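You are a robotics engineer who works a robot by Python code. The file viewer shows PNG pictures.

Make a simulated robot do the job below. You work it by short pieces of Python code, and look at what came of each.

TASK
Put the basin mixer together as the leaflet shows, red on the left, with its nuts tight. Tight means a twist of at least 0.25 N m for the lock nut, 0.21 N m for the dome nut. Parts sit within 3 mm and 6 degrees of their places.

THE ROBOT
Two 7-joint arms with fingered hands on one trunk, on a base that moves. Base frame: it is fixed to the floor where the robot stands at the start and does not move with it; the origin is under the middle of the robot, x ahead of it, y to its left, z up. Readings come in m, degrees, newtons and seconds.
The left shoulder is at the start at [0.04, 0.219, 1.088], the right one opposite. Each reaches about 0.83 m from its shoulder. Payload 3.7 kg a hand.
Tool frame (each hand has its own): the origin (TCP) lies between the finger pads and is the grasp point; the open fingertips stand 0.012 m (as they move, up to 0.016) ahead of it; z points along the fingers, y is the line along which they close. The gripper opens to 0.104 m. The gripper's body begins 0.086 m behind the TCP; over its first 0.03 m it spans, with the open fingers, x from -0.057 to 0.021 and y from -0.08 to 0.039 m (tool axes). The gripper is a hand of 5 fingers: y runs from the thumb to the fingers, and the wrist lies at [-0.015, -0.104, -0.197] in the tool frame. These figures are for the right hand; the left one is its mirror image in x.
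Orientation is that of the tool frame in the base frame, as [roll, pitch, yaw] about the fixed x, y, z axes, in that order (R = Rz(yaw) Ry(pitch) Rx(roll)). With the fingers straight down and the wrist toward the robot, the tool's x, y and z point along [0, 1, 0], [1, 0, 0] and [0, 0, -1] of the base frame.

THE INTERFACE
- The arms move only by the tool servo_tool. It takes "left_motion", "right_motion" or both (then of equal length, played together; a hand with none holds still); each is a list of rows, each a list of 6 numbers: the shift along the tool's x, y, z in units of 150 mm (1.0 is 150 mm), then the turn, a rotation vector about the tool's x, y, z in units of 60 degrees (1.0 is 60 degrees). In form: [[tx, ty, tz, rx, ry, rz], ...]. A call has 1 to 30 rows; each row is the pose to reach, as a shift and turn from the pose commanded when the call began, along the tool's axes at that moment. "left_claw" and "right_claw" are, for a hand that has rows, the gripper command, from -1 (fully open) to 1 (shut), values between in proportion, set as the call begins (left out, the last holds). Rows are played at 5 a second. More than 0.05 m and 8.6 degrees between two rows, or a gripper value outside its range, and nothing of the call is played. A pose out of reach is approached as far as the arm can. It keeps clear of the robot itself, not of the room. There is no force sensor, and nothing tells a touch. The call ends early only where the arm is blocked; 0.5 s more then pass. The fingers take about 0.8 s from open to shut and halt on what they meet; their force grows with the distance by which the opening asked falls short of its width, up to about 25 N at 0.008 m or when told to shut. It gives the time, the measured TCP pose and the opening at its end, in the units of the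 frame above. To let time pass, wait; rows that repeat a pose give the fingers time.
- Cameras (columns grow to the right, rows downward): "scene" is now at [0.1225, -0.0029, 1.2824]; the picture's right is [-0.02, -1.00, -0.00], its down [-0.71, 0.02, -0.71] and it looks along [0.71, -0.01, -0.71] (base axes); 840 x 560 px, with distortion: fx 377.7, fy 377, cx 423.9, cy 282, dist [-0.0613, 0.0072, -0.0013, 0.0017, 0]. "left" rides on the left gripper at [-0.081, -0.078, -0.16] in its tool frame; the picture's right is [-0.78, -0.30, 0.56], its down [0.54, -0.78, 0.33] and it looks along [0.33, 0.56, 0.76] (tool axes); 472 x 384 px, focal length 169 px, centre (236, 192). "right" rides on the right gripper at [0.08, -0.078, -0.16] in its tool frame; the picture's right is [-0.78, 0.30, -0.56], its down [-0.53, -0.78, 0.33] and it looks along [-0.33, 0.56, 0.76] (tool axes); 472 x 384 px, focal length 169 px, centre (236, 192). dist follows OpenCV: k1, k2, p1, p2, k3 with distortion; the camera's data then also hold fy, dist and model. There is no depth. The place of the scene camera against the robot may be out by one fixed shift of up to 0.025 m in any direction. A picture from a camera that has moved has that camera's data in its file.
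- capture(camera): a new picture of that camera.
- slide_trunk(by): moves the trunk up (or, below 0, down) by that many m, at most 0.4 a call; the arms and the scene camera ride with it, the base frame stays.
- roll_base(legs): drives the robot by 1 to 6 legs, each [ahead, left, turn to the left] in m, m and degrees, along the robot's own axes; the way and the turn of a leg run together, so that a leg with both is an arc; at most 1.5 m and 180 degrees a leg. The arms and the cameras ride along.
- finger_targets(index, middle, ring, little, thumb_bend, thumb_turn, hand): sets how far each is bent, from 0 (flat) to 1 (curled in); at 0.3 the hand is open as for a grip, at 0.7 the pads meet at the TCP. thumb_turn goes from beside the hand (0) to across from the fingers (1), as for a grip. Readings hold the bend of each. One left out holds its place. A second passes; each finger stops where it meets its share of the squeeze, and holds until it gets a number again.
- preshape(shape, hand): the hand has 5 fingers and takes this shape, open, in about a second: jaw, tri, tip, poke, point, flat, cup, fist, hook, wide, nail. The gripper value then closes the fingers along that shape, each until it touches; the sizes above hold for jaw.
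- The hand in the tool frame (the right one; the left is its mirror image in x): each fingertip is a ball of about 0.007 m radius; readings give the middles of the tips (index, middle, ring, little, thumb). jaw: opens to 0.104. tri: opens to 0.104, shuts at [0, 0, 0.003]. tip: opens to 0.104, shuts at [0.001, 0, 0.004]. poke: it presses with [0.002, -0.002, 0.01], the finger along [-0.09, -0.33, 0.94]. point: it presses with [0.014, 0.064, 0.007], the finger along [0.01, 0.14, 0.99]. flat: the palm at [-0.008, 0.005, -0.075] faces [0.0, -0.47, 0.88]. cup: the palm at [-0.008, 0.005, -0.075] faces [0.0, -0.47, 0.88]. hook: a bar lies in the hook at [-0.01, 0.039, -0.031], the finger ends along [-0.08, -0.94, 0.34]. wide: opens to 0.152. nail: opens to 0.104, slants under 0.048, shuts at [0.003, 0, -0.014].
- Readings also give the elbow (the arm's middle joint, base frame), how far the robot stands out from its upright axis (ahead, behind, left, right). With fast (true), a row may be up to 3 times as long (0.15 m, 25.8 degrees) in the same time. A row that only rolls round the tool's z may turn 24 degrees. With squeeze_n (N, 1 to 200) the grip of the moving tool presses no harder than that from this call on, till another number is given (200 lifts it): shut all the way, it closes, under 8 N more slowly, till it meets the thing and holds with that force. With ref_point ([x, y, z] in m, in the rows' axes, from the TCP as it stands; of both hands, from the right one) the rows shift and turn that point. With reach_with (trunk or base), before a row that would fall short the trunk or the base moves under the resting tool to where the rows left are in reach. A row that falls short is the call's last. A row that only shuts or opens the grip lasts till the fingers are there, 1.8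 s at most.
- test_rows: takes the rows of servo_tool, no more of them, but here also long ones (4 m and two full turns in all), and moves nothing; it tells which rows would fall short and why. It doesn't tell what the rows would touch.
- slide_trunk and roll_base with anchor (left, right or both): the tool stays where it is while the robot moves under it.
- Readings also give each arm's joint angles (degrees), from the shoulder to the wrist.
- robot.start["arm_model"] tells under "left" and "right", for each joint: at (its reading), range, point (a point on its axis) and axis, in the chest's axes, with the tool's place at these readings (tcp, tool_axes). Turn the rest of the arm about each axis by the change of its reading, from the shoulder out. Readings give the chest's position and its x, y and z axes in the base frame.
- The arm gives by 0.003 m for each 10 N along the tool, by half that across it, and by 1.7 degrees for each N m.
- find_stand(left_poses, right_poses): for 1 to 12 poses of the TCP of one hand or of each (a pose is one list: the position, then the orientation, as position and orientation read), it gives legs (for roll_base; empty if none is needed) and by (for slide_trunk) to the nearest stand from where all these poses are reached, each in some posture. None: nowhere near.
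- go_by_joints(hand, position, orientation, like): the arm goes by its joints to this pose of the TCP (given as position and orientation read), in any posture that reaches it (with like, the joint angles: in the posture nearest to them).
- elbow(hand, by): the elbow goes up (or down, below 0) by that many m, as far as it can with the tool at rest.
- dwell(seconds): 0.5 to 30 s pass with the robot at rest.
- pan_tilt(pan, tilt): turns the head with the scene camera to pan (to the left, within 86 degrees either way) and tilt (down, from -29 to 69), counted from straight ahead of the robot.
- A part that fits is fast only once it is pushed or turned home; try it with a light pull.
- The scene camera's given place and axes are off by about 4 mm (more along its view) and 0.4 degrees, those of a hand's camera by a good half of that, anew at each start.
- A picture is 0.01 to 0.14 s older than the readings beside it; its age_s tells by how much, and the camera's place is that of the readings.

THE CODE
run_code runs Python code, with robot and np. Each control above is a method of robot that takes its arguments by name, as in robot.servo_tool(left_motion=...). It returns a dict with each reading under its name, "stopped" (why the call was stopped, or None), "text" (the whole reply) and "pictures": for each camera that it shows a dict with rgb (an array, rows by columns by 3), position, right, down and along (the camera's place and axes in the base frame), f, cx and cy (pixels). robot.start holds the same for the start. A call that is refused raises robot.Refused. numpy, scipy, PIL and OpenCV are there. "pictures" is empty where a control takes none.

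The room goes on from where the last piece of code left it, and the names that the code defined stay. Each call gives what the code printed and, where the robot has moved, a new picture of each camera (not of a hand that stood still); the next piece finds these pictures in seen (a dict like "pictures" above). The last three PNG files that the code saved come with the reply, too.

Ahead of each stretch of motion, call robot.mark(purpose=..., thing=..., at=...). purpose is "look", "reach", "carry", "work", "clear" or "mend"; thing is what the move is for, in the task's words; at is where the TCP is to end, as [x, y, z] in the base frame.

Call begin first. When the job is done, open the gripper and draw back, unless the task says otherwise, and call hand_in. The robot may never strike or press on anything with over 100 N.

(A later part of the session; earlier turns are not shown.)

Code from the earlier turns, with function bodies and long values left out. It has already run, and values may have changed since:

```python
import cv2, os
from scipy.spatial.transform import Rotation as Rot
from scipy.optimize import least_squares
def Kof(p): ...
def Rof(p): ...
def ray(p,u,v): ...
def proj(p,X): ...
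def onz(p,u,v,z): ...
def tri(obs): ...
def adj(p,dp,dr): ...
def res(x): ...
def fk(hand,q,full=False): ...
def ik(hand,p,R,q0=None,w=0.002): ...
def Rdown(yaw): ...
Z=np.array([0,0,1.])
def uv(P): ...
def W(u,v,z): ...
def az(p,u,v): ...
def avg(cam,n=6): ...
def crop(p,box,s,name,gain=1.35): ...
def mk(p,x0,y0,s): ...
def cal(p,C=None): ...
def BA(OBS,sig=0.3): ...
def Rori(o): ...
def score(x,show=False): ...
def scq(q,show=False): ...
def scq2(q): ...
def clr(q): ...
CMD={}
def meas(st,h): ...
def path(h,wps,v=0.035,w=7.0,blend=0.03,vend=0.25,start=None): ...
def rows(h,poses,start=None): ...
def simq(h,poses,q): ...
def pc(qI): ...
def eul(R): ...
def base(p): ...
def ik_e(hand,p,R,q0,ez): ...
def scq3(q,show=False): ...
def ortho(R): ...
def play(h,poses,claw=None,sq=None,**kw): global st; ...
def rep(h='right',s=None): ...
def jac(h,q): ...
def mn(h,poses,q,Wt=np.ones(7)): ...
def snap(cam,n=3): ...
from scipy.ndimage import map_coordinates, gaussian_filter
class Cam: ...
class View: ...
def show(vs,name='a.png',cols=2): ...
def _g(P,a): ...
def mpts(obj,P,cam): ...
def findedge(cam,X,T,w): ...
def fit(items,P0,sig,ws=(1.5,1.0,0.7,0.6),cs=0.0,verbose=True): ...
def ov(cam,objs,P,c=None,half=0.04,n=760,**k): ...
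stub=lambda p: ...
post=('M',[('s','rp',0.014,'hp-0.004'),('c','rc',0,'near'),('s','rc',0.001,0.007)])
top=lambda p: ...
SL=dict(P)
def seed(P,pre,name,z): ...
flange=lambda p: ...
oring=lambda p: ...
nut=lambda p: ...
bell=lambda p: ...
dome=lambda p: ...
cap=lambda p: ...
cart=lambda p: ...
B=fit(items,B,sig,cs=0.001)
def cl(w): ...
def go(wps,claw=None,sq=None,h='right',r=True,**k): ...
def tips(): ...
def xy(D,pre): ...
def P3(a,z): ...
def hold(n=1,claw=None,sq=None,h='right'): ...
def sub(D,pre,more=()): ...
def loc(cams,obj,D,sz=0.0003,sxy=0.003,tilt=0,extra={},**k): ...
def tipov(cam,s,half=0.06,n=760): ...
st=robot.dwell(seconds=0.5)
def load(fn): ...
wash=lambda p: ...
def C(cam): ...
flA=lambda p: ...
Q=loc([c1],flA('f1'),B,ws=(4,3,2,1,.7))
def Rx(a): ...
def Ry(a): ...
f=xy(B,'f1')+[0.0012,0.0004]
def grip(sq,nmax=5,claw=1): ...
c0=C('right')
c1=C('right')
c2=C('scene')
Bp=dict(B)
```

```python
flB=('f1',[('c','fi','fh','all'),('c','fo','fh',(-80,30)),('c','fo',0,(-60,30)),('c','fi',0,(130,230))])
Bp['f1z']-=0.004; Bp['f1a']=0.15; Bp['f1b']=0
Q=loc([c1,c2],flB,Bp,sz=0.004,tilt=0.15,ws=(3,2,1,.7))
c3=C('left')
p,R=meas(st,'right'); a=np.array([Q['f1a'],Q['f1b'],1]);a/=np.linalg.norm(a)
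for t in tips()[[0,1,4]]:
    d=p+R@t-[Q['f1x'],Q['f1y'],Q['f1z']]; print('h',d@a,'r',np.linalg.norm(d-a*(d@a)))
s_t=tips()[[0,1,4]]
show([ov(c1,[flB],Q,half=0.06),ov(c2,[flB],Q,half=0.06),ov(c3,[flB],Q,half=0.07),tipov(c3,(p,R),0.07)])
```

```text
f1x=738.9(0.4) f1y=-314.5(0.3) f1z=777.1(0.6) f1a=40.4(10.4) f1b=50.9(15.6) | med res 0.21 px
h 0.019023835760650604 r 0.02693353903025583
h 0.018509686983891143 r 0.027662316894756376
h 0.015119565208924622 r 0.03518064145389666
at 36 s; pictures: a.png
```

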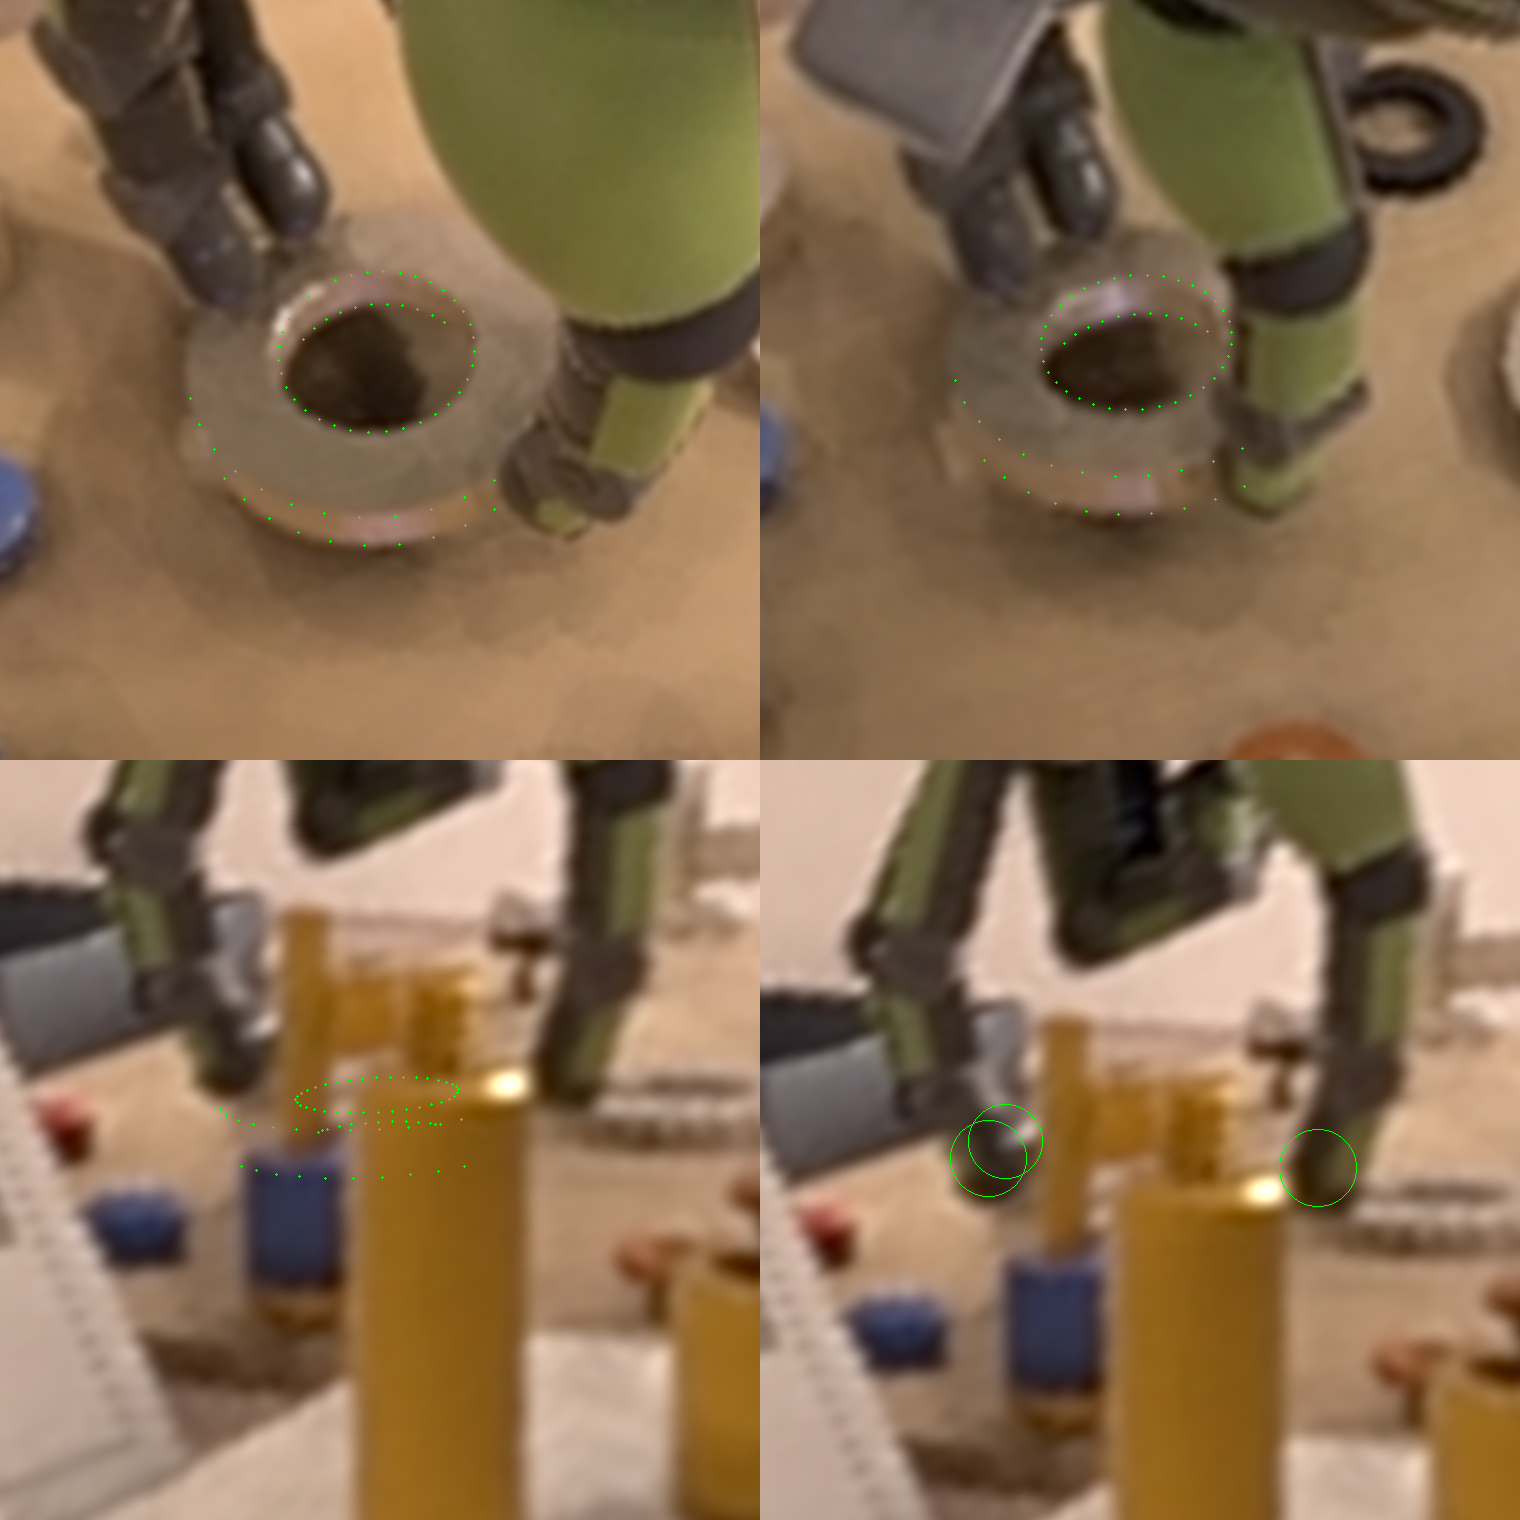

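```python
def diffview(ca,cb,box=(185,180,275,275),s=8):
    return [crop(c.p,box,s,None,1.6) for c in (ca,cb)]
go([(P3(f,0.82),None,0.008)]); print(tips()[[0,1,4]])
c4=C('right'); c5=C('scene'); c6=C('left')
Q2=dict(Q); Q2['f1z']+=0.024
Q2=loc([c4,c5],flB,Q2,sz=0.004,tilt=0.15,ws=(2,1,.7))
show(diffview(c1,c4)+[ov(c5,[flB],Q2,half=0.06),ov(c6,[flB],Q2,half=0.07)])
```

```text
right t 37.2 at [ 0.7381 -0.3108  0.8215] err mm [-0.2  1.6  1.5] rot [-0.31  0.05  0.2 ] w 0.0443 elb [ 0.446 -0.565  0.964] q [56, 45, -59, 107, -138, 74, -136]
[[ 0.0087  0.0264  0.0037]
 [-0.009   0.0285  0.0037]
 [ 0.     -0.0335  0.0029]]
f1x=741.1(0.4) f1y=-314.6(0.3) f1z=800.5(0.6) f1a=24.7(11.7) f1b=65.8(14.2) | med res 0.28 px
at 37 s; pictures: scene, right, a.png
```

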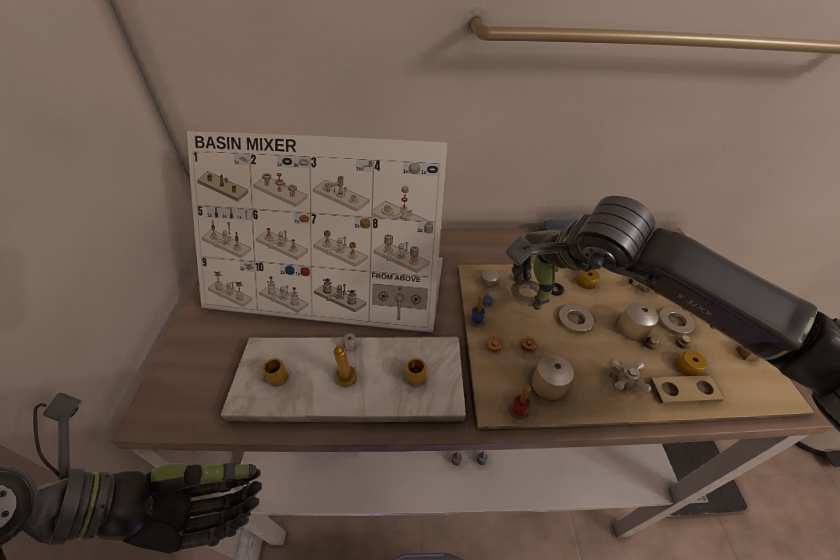

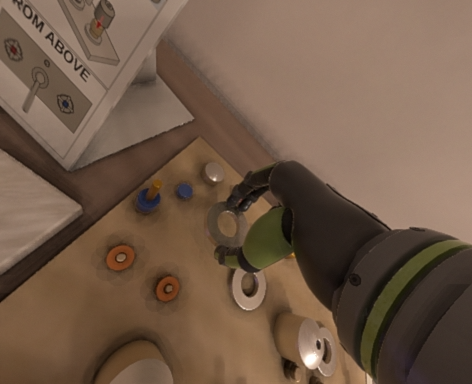

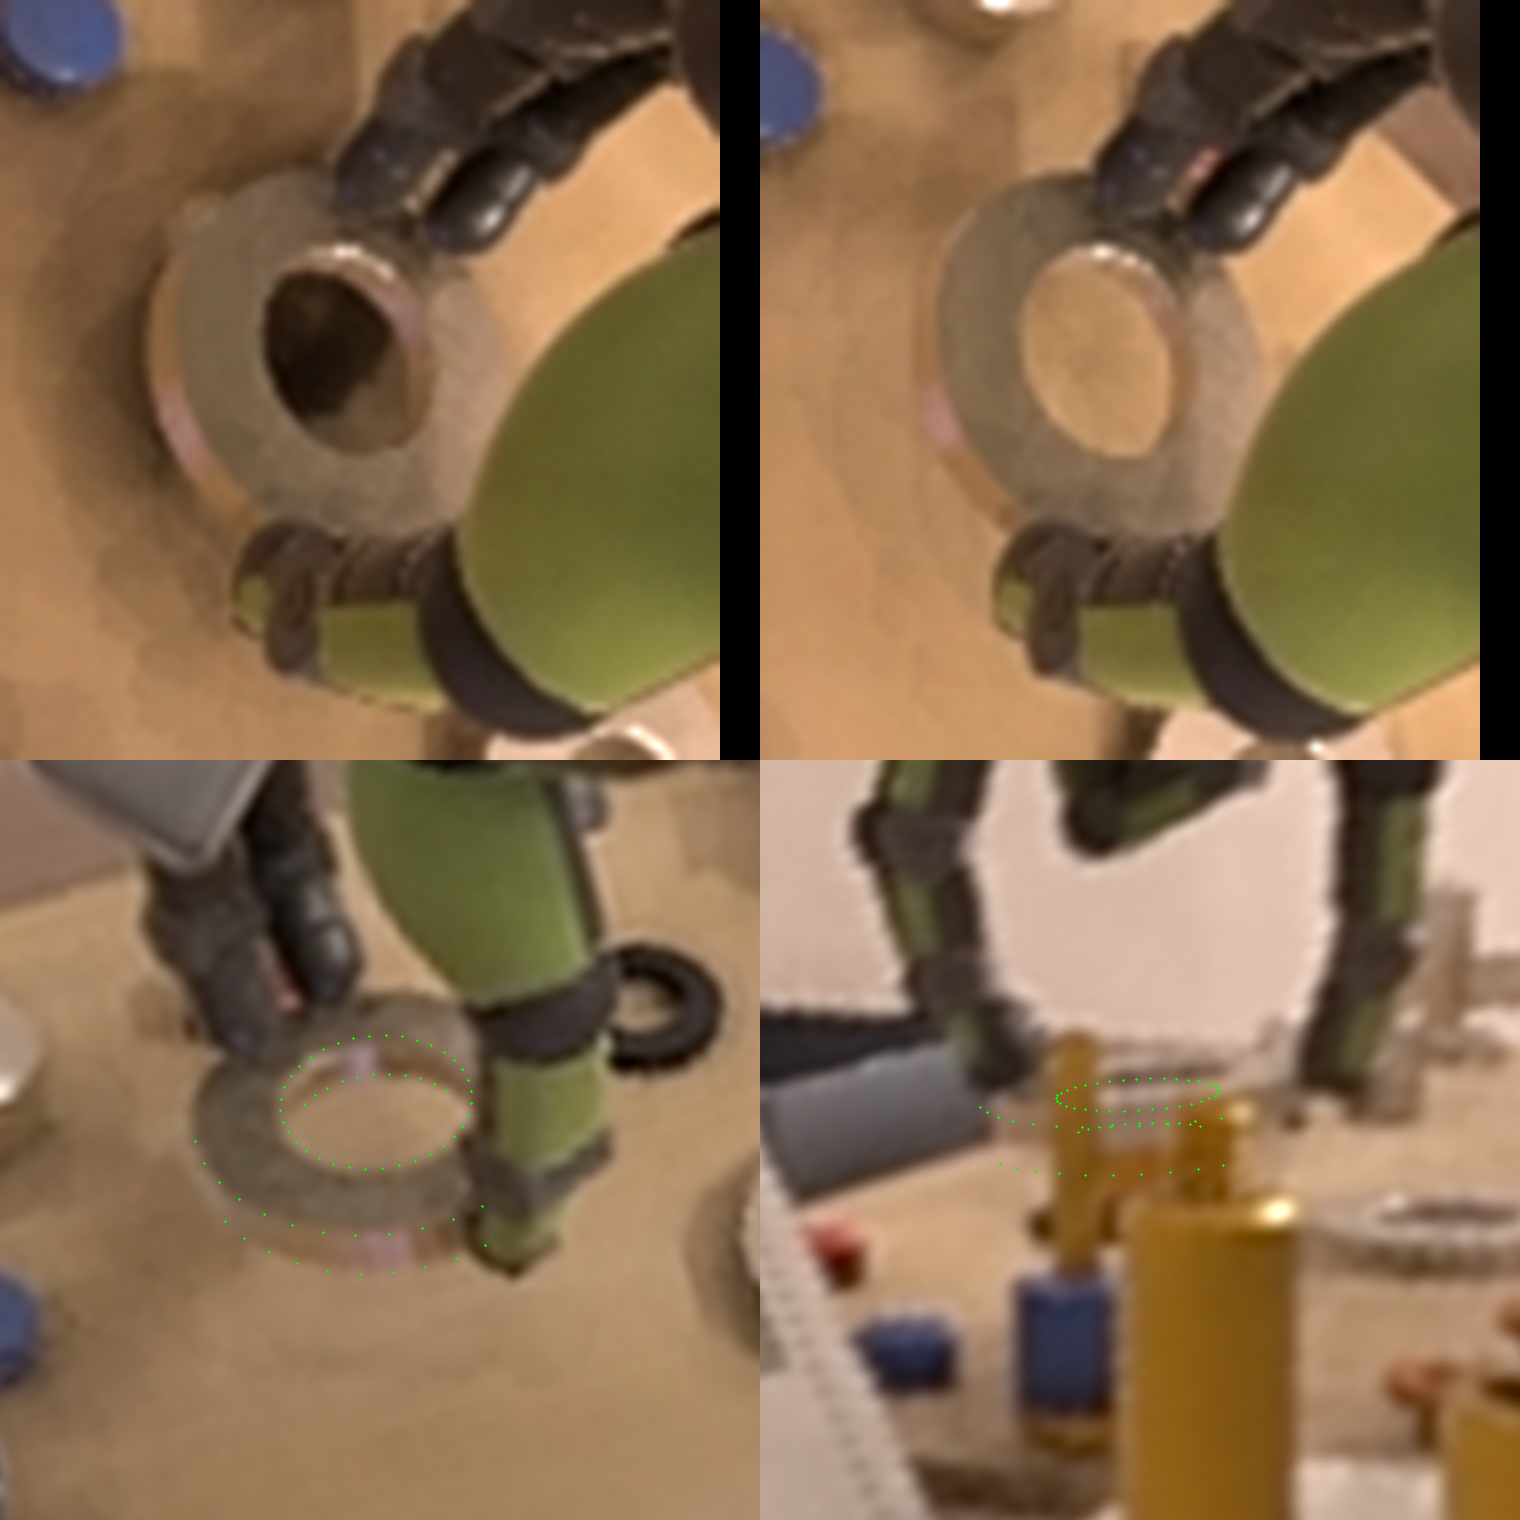

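```python
Lc,Mc,Rc_,Gc=[xy(SL,k) for k in 'LMRG']
def inhand(D,pre,pose=None):
    p,R=pose or CMD['right']; c=np.array([D[pre+'x'],D[pre+'y'],D[pre+'z']]); a=np.array([D.get(pre+'a',0),D.get(pre+'b',0),1.]); a/=np.linalg.norm(a)
    return R.T@(c-p),R.T@a
def predict(D,pre,ih,pose=None):
    p,R=pose or CMD['right']; c=p+R@ih[0]; a=R@ih[1]; D=dict(D)
    D.update({pre+'x':c[0],pre+'y':c[1],pre+'z':c[2],pre+'a':a[0]/a[2],pre+'b':a[1]/a[2]}); return D
def target(ih,c,R): return np.array(c)-R@ih[0],R
def test(wps,**k):
    ps=path('right',wps,**k); t=robot.test_rows(right_motion=rows('right',ps[::max(1,int(np.ceil(len(ps)/29)))]+[ps[-1]]))['text']; print(len(ps),t.split('\n')[0]); return t.startswith('every')
IH=(np.array([0.0,-0.001,0.0185]),np.array([0,0,-1.]))
print(inhand(Q,'f1',(P3(f,0.796),CMD['right'][1])),inhand(Q2,'f1'))
Rp=Rdown(35)@Rx(-1.5)
wps=[((0.71,-0.295,0.885),None,0.02),((0.61,0.04,0.895),Rp,0.03),(*target(IH,P3(Lc,0.835),Rp),0.02),(*target(IH,P3(Lc,0.816),Rp),0.015)]
if test(wps): go(wps)
c1=C('right'); c3=C('left')
Q=predict(B,'f1',IH)
show([ov(c1,[flB,stub('L')],{**SL,**Q},half=0.06),ov(c3,[flB,stub('L')],{**SL,**Q},half=0.06)])
```

```text
(array([-0.0022, -0.0003,  0.0189]), array([ 0.043 ,  0.0747, -0.9963])) (array([-0.0027,  0.0018,  0.0196]), array([ 0.0604,  0.0618, -0.9963]))
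22 every row is in reach
right t 41.9 at [0.6003 0.0819 0.834 ] err mm [-0.1  1.2 -0.5] rot [ 0.14 -0.02 -0.1 ] w 0.0442 elb [ 0.546 -0.286  1.029] q [79, -9, -91, 91, -136, 75, -111]
at 42 s; pictures: scene, right, a.png
```

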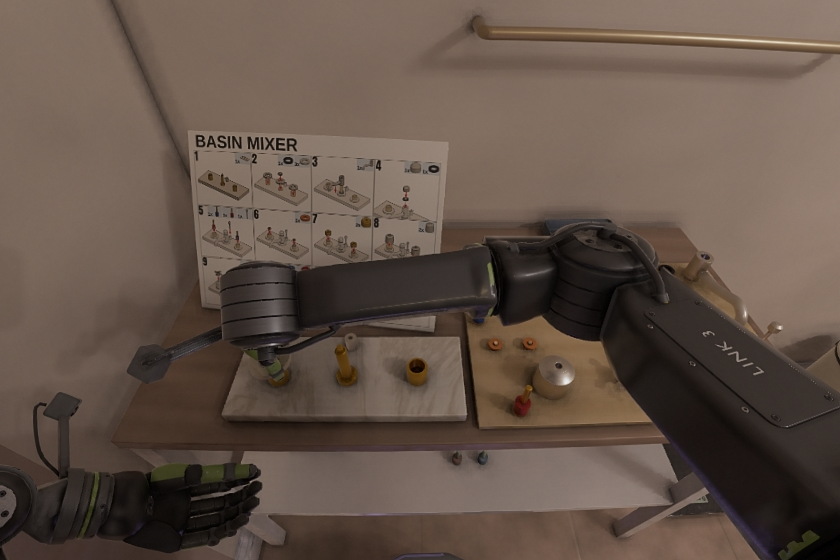

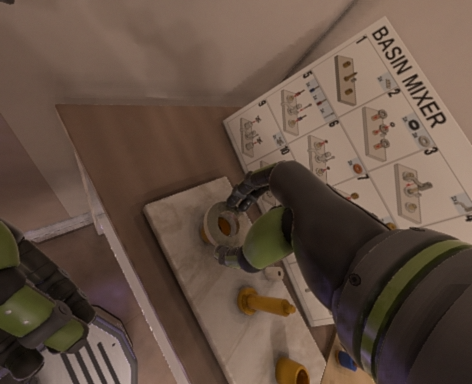

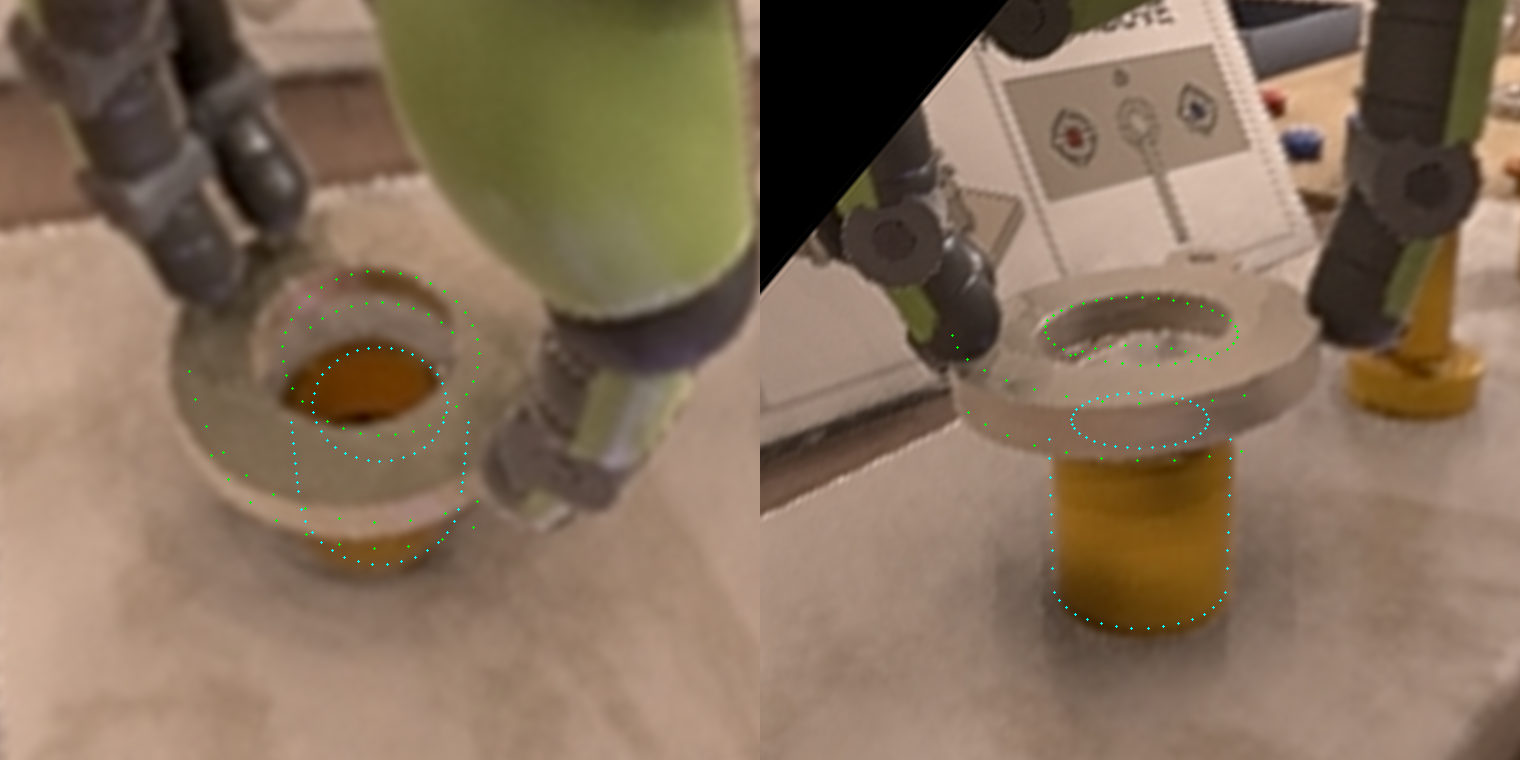

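```python
def reg(cam,objs,D,st_=0.0012,sr=0.002,ws=(1.5,1.0,0.7)):
    o0,M0=cam.o.copy(),cam.M.copy(); x=np.zeros(6); sg=np.r_[[st_]*3,[sr]*3]
    def setx(x): cam.o=o0+x[:3]; cam.M=Rot.from_rotvec(x[3:]).as_matrix()@M0
    for w in ws:
        setx(x); XT=[mpts(o,D,cam) for o in objs]; X=np.vstack([a for a,b in XT]); T=np.vstack([b for a,b in XT])
        px=cam.pr(X); H,Wd=cam.img.shape[:2]; ok=(px[:,0]>3)&(px[:,0]<Wd-3)&(px[:,1]>3)&(px[:,1]<H-3); X=X[ok];T=T[ok]
        q,n,wt=findedge(cam,X,T,w)
        def res(x):
            setx(x); r=((cam.pr(X)-q)*n).sum(1)*wt/0.3; return np.r_[np.sign(r)*np.sqrt(np.log1p(r*r))*0.7,x/sg]
        f=least_squares(res,x,x_scale=sg); x=f.x
    setx(x); r=((cam.pr(X)-q)*n).sum(1)[wt>0.3]
    print('reg',cam.p['cam'],(x*1000).round(1),'med %.2f n %d/%d'%(np.median(np.abs(r)),len(r),len(X)))
D={**SL,**Q}
stubN=lambda p:(p,[('s','ro',0.003,0.02),('c','ro',0,'near')])
reg(c3,[stubN('L'),('M',[('c','rc',0,'near'),('s','rc',.001,.007)])],D)
reg(c1,[('L',[('c','ro',0,(-50,50)),('c','ro','hs-.001',(135,225))]),post,stub('R')],D)
flR=('f1',[('c','fi','fh','all'),('c','fo','fh',(-100,30)),('c','fo',0,(-60,30)),('c','fi',0,(130,230))])
flL=('f1',[('c','fi','fh','all'),('c','fo','fh',(-60,60)),('c','fo',0,(-80,80)),('c','fo','fh',(130,230))])
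D['f1y']+=0.003
D=fit([(c1,flR),(c3,flL)],D,dict(f1x=.004,f1y=.004,f1z=.004,f1a=.1,f1b=.1,fi=.001,fo=.001,fh=.001),ws=(2,1.5,1,.7))
show([ov(c1,[flR,stub('L')],D,half=0.05),ov(c3,[flL,stub('L')],D,half=0.05)])
print(inhand(D,'f1'), xy(D,'f1')-Lc)
```

```text
reg left [ 0.8 -0.3  1.1  0.9 -0.7  0.7] med 0.22 n 64/64
reg right [ 1.  -1.9 -0.5 -0.1 -0.3  0.8] med 0.11 n 103/107
f1x=602.6(0.2) f1y=83.0(0.2) f1z=816.3(0.3) f1a=-61.4(8.4) f1b=-90.0(6.3) fi=13.8(0.1) fo=31.1(0.2) fh=7.4(0.3) | med res 0.18 px
(array([0.0007, 0.0026, 0.0183]), array([-0.0383, -0.0753, -0.9964])) [0.0026 0.0027]
at 42 s; pictures: a.png
```

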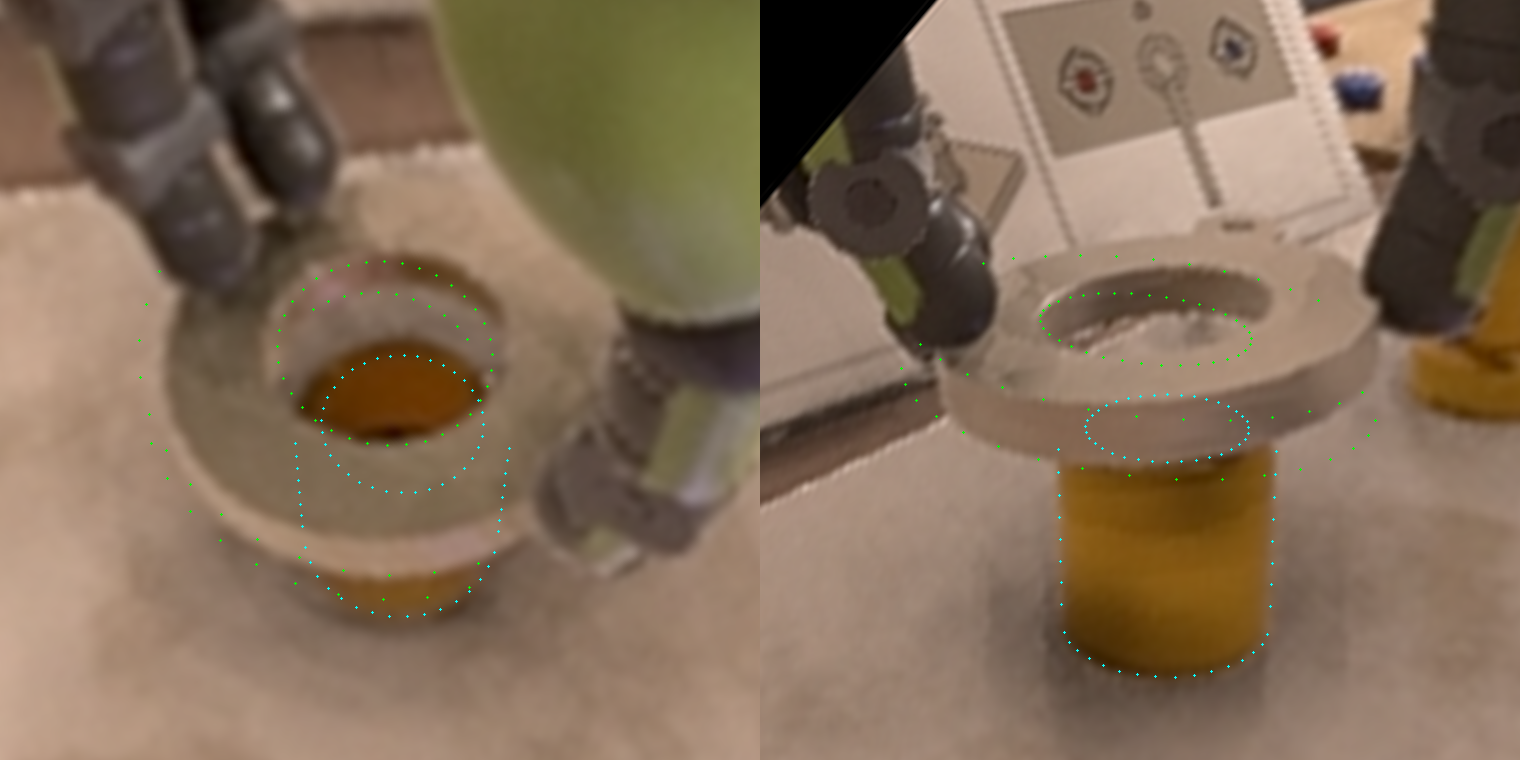

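```python
def grads(cam,s):
    if not hasattr(cam,'gr'): cam.gr={}
    if s not in cam.gr:
        cam.gr[s]=np.concatenate([np.stack([gaussian_filter(cam.img[...,k],s,order=o) for k in range(3)],-1) for o in ((0,1),(1,0))],-1).astype(np.float32)
    return cam.gr[s]
def escore(items,P,s):
    tot=0
    for c,o in items:
        X,T=mpts(o,P,c); p=c.pr(X); t=c.pr(X+T*1e-4)-p; t/=np.linalg.norm(t,axis=1)[:,None]+1e-12
        G=grads(c,s); m=(p-0.5).astype(np.float32)[None]
        gx=cv2.remap(G[...,:3].copy() if False else c.gr.setdefault((s,0),np.ascontiguousarray(G[...,:3])),m,None,cv2.INTER_LINEAR)[0]
        gy=cv2.remap(c.gr.setdefault((s,1),np.ascontiguousarray(G[...,3:])),m,None,cv2.INTER_LINEAR)[0]
        gn=np.linalg.norm(-gx*t[:,1:]+gy*t[:,:1],axis=1); gt=np.linalg.norm(gx*t[:,:1]+gy*t[:,1:],axis=1)
        tot+=np.sum(np.sqrt(np.minimum(gn,25)+.3)-0.7*np.sqrt(np.minimum(gt,25)+.3))
    return tot
def search(items,P0,sig,it=14,n=120,s=0.7,seed=0):
    ks=list(sig); sg=np.array([sig[k] for k in ks]); mu=np.zeros(len(ks)); Cv=np.diag(np.ones(len(ks))); rg=np.random.default_rng(seed); best=(-1e9,mu)
    for i in range(it):
        Xs=rg.multivariate_normal(mu,Cv,n*(4 if i==0 else 1)); Xs[0]=best[1]
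        sc=np.array([escore(items,{**P0,**{k:P0[k]+v for k,v in zip(ks,x*sg)}},s)-1.0*x@x for x in Xs]); o=np.argsort(-sc)[:n//7]
        best=(sc[o[0]],Xs[o[0]]); E=Xs[o]; Cv=0.65*np.cov(E.T)+0.35*Cv*0.6+1e-5*np.eye(len(ks)); mu=E.mean(0)
    return {**P0,**{k:P0[k]+v for k,v in zip(ks,best[1]*sg)}}
def find(items,D,pre,sxy=0.003,sz=0.003,tilt=0.06,extra={}):
    D=dict(D); D.setdefault(pre+'a',0); D.setdefault(pre+'b',0)
    sig={pre+'x':sxy,pre+'y':sxy,pre+'z':sz}
    if tilt: sig.update({pre+'a':tilt,pre+'b':tilt})
    D=search(items,D,sig); sig.update(extra)
    return fit(items,D,sig,ws=(.8,.6,.6))
reg(c1,[('L',[('c','ro',0,(-50,50)),('c','ro','hs-.002',(135,225))])],SL,sr=1e-4)
D={**SL,**Q}; D['f1y']+=0.003
D=find([(c1,flR),(c3,flL)],D,'f1',extra=dict(fi=.0005,fo=.0005,fh=.0005))
show([ov(c1,[flR,stub('L')],D,half=0.05),ov(c3,[flL,stub('L')],D,half=0.05)])
print(inhand(D,'f1'), xy(D,'f1')-Lc)
```

```text
reg right [-0.1 -0.2 -0.5 -0.   0.  -0. ] med 0.11 n 21/21
f1x=600.3(0.1) f1y=81.3(0.1) f1z=818.6(0.2) f1a=72.3(4.7) f1b=78.3(4.7) fi=15.1(0.1) fo=28.8(0.1) fh=7.8(0.2) | med res 0.11 px
(array([ 0.0006, -0.0001,  0.0159]), array([ 0.0226,  0.1295, -0.9913])) [0.0003 0.001 ]
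at 42 s; pictures: a.png
```

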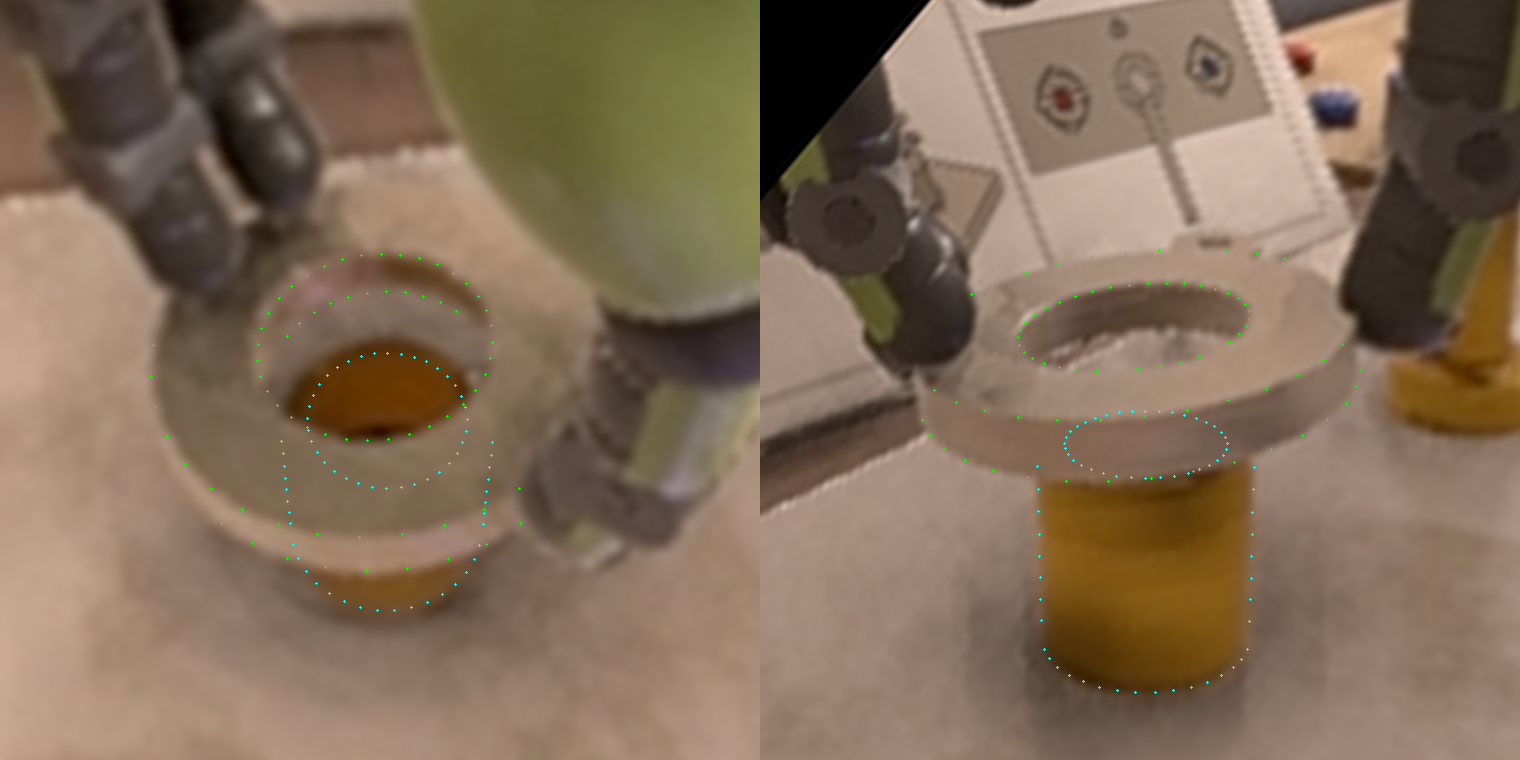

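```python
def level(ih,R=None):
    R=CMD['right'][1] if R is None else R; a=R@ih[1]; ax=np.cross(a,Z); s=np.linalg.norm(ax)
    return R if s<1e-6 else Rot.from_rotvec(ax/s*np.arcsin(s)).as_matrix()@R
IH=inhand(D,'f1'); Rp=level(IH)
go([(*target(IH,P3(Lc,0.8125),Rp),0.006)],w=3)
c1=C('right'); c3=C('left')
D=predict(D,'f1',IH)
reg(c3,[stubN('L'),('M',[('c','rc',0,'near'),('s','rc',.001,.007)])],D,sr=1e-4)
reg(c1,[('L',[('c','ro',0,(-50,50)),('c','ro','hs-.002',(135,225))])],SL,sr=1e-4)
D=find([(c1,flR),(c3,flL)],D,'f1',.0015,.0015,.03)
show([ov(c1,[flR,stub('L')],D,half=0.05),ov(c3,[flL,stub('L')],D,half=0.05)])
print(inhand(D,'f1'), xy(D,'f1')-Lc)
```

```text
right t 43.0 at [0.5994 0.0795 0.8284] err mm [0.4 1.1 0.1] rot [-0.46 -0.03  0.04] w 0.0442 elb [ 0.55  -0.301  1.015] q [78, -6, -93, 96, -144, 73, -106]
reg left [ 0.9 -0.7  0.8  0.  -0.   0. ] med 0.21 n 64/64
reg right [-0.2 -1.7 -0.4 -0.   0.  -0. ] med 0.11 n 21/21
f1x=600.0(0.1) f1y=79.5(0.1) f1z=812.1(0.1) f1a=1.7(4.7) f1b=6.1(4.3) | med res 0.15 px
(array([-0.    , -0.0007,  0.0162]), array([ 0.0266,  0.1344, -0.9906])) [-0.     -0.0008]
at 43 s; pictures: scene, right, a.png
```

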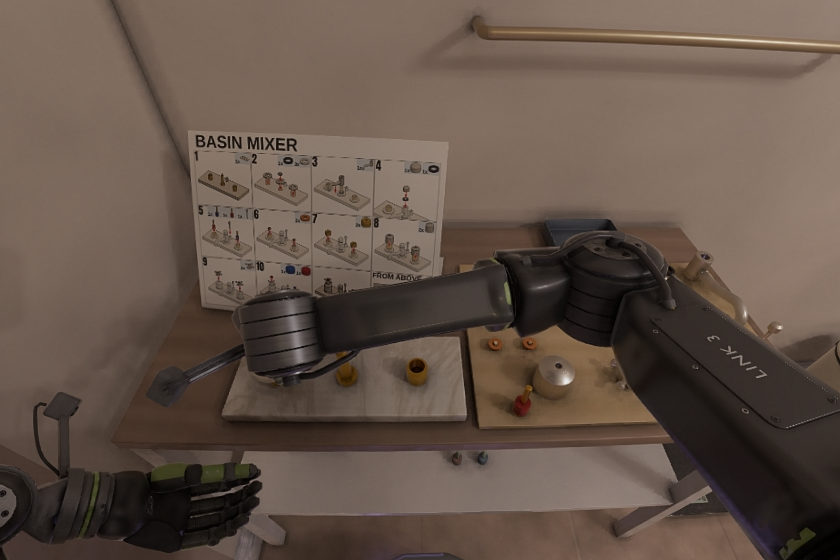

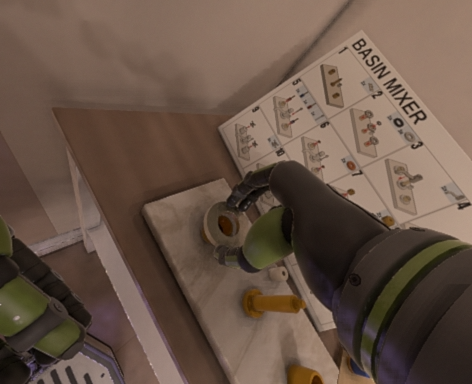

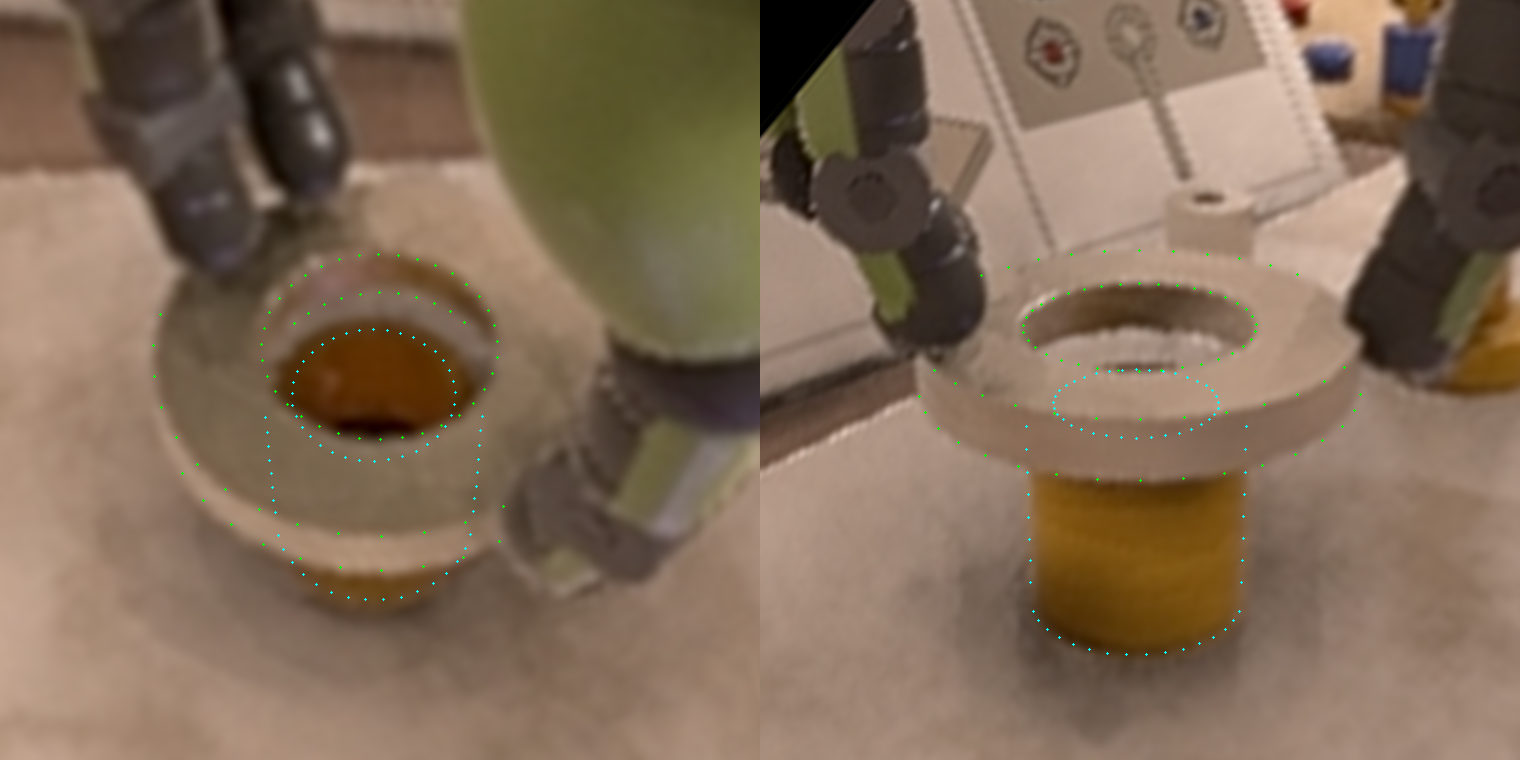

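```python
IH=inhand(D,'f1'); Rp=CMD['right'][1]
go([(*target(IH,P3(Lc,0.8105),Rp),0.002),(*target(IH,P3(Lc,0.803),Rp),0.004),(*target(IH,P3(Lc,0.7805),Rp),0.008)])
c1=C('right'); c3=C('left'); D=predict(D,'f1',IH)
show([ov(c1,[flR],D,half=0.05),ov(c3,[flL],D,half=0.05)])
```

```text
right t 45.0 at [0.5986 0.081  0.7963] err mm [-0.4  1.8 -0.3] rot [-0.02  0.04  0.03] w 0.0441 elb [ 0.544 -0.301  1.001] q [75, -6, -96, 94, -148, 70, -104]
at 45 s; pictures: scene, right, a.png
```

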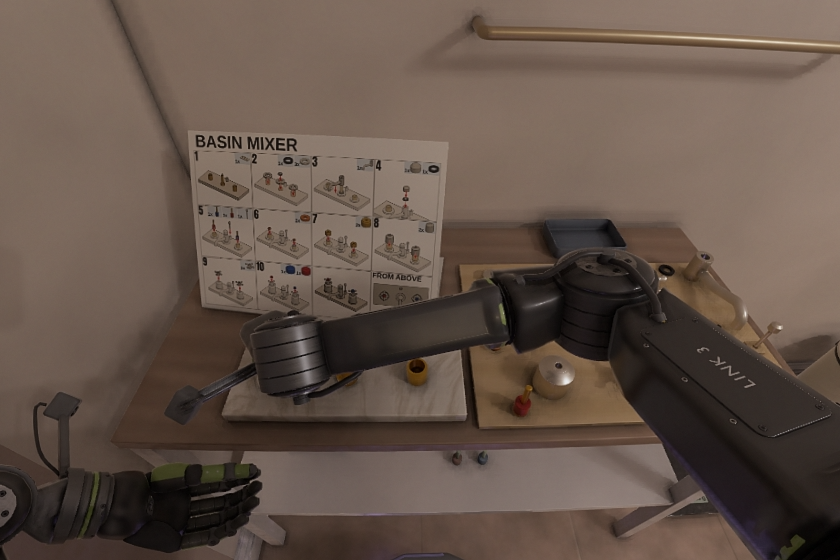

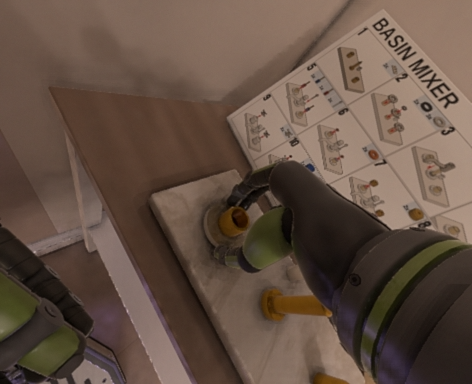

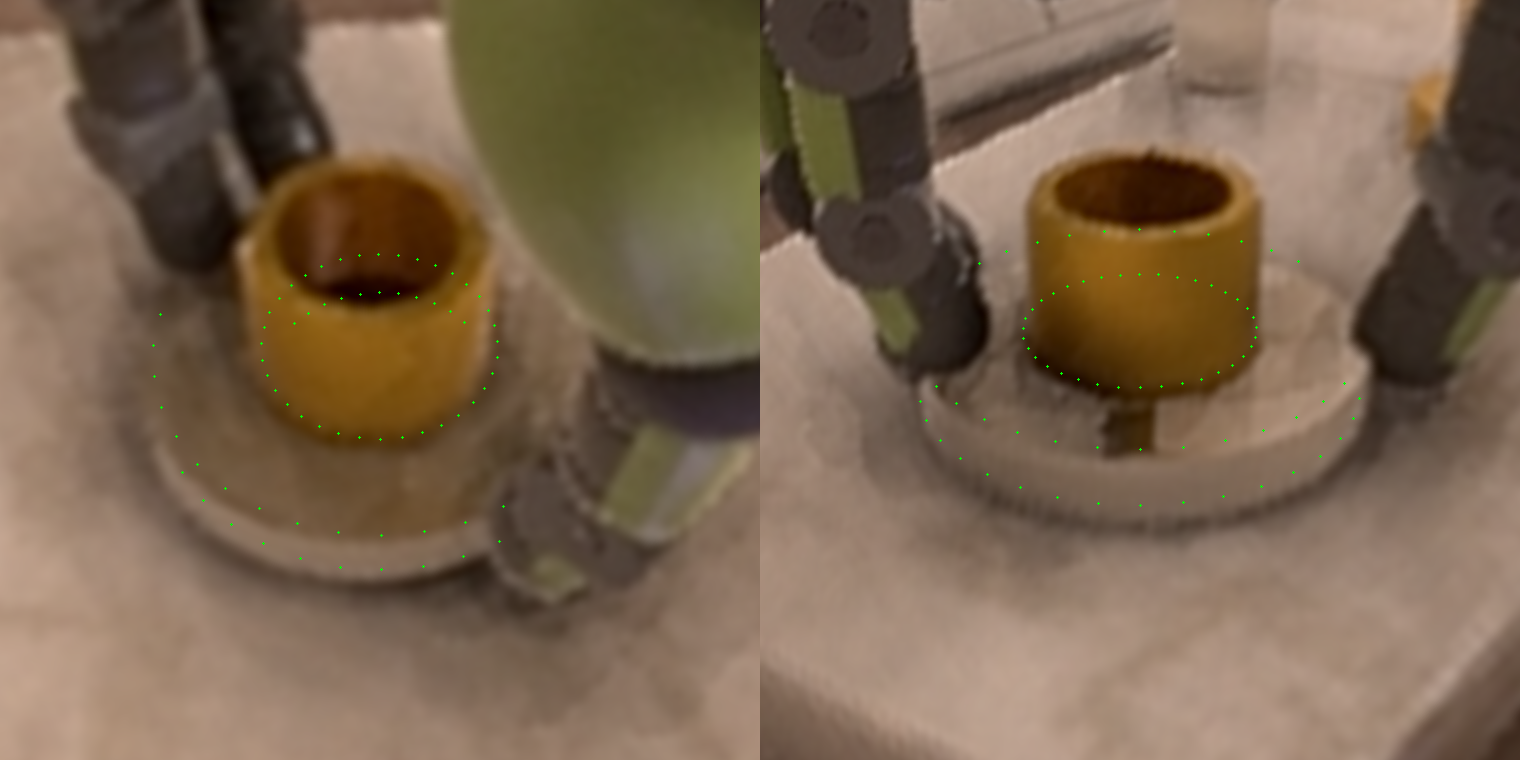

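```python
def pos(): return CMD['right'][0].copy()
def up(z): p=pos(); p[2]=z; return p
robot.mark(purpose="clear",thing="flange",at=base(up(0.84)))
hold(2,claw=cl(0.068))
f=xy(B,'f2')+[0.0012,0.0004]
robot.mark(purpose="reach",thing="flange",at=base(P3(f,0.778)))
Rg=Rdown(10)@Rx(-1.5)
go([(up(0.84),None,0.02),((0.60,0.05,0.895),None),((0.68,-0.36,0.895),Rg,0.04),(P3(f,0.83),None,0.03),(P3(f,0.79),None,0.02),(P3(f,0.7777),None,0.005)])
c0=C('right'); c3=C('left')
reg(c3,[('L',[('s','ro',0.012,0.026),('c','ri','hs','all')]),post,stub('R')],SL,sr=1e-4)
D={**SL,**B,'f1x':Lc[0],'f1y':Lc[1],'f1z':SL['Lz']}
show([ov(c0,[flA('f2')],B,half=0.06),ov(c3,[flL],D,half=0.05)])
```

```text
right t 46.5 at [0.5977 0.0803 0.7976] err mm [-1.4  1.1  1. ] rot [-0.16  0.06  0.04] w 0.0698 elb [ 0.546 -0.301  1.002] q [75, -6, -96, 94, -148, 70, -104]
right t 51.7 at [ 0.7116 -0.396   0.7811] err mm [0.1 0.8 3.4] rot [-0.12  0.08  0.2 ] w 0.0693 elb [ 0.398 -0.626  1.032] q [69, 62, -86, 108, -132, 51, -131]
reg left [ 0.3 -0.2  0.5  0.  -0.   0. ] med 0.10 n 168/168
at 52 s; pictures: scene, right, a.png
```

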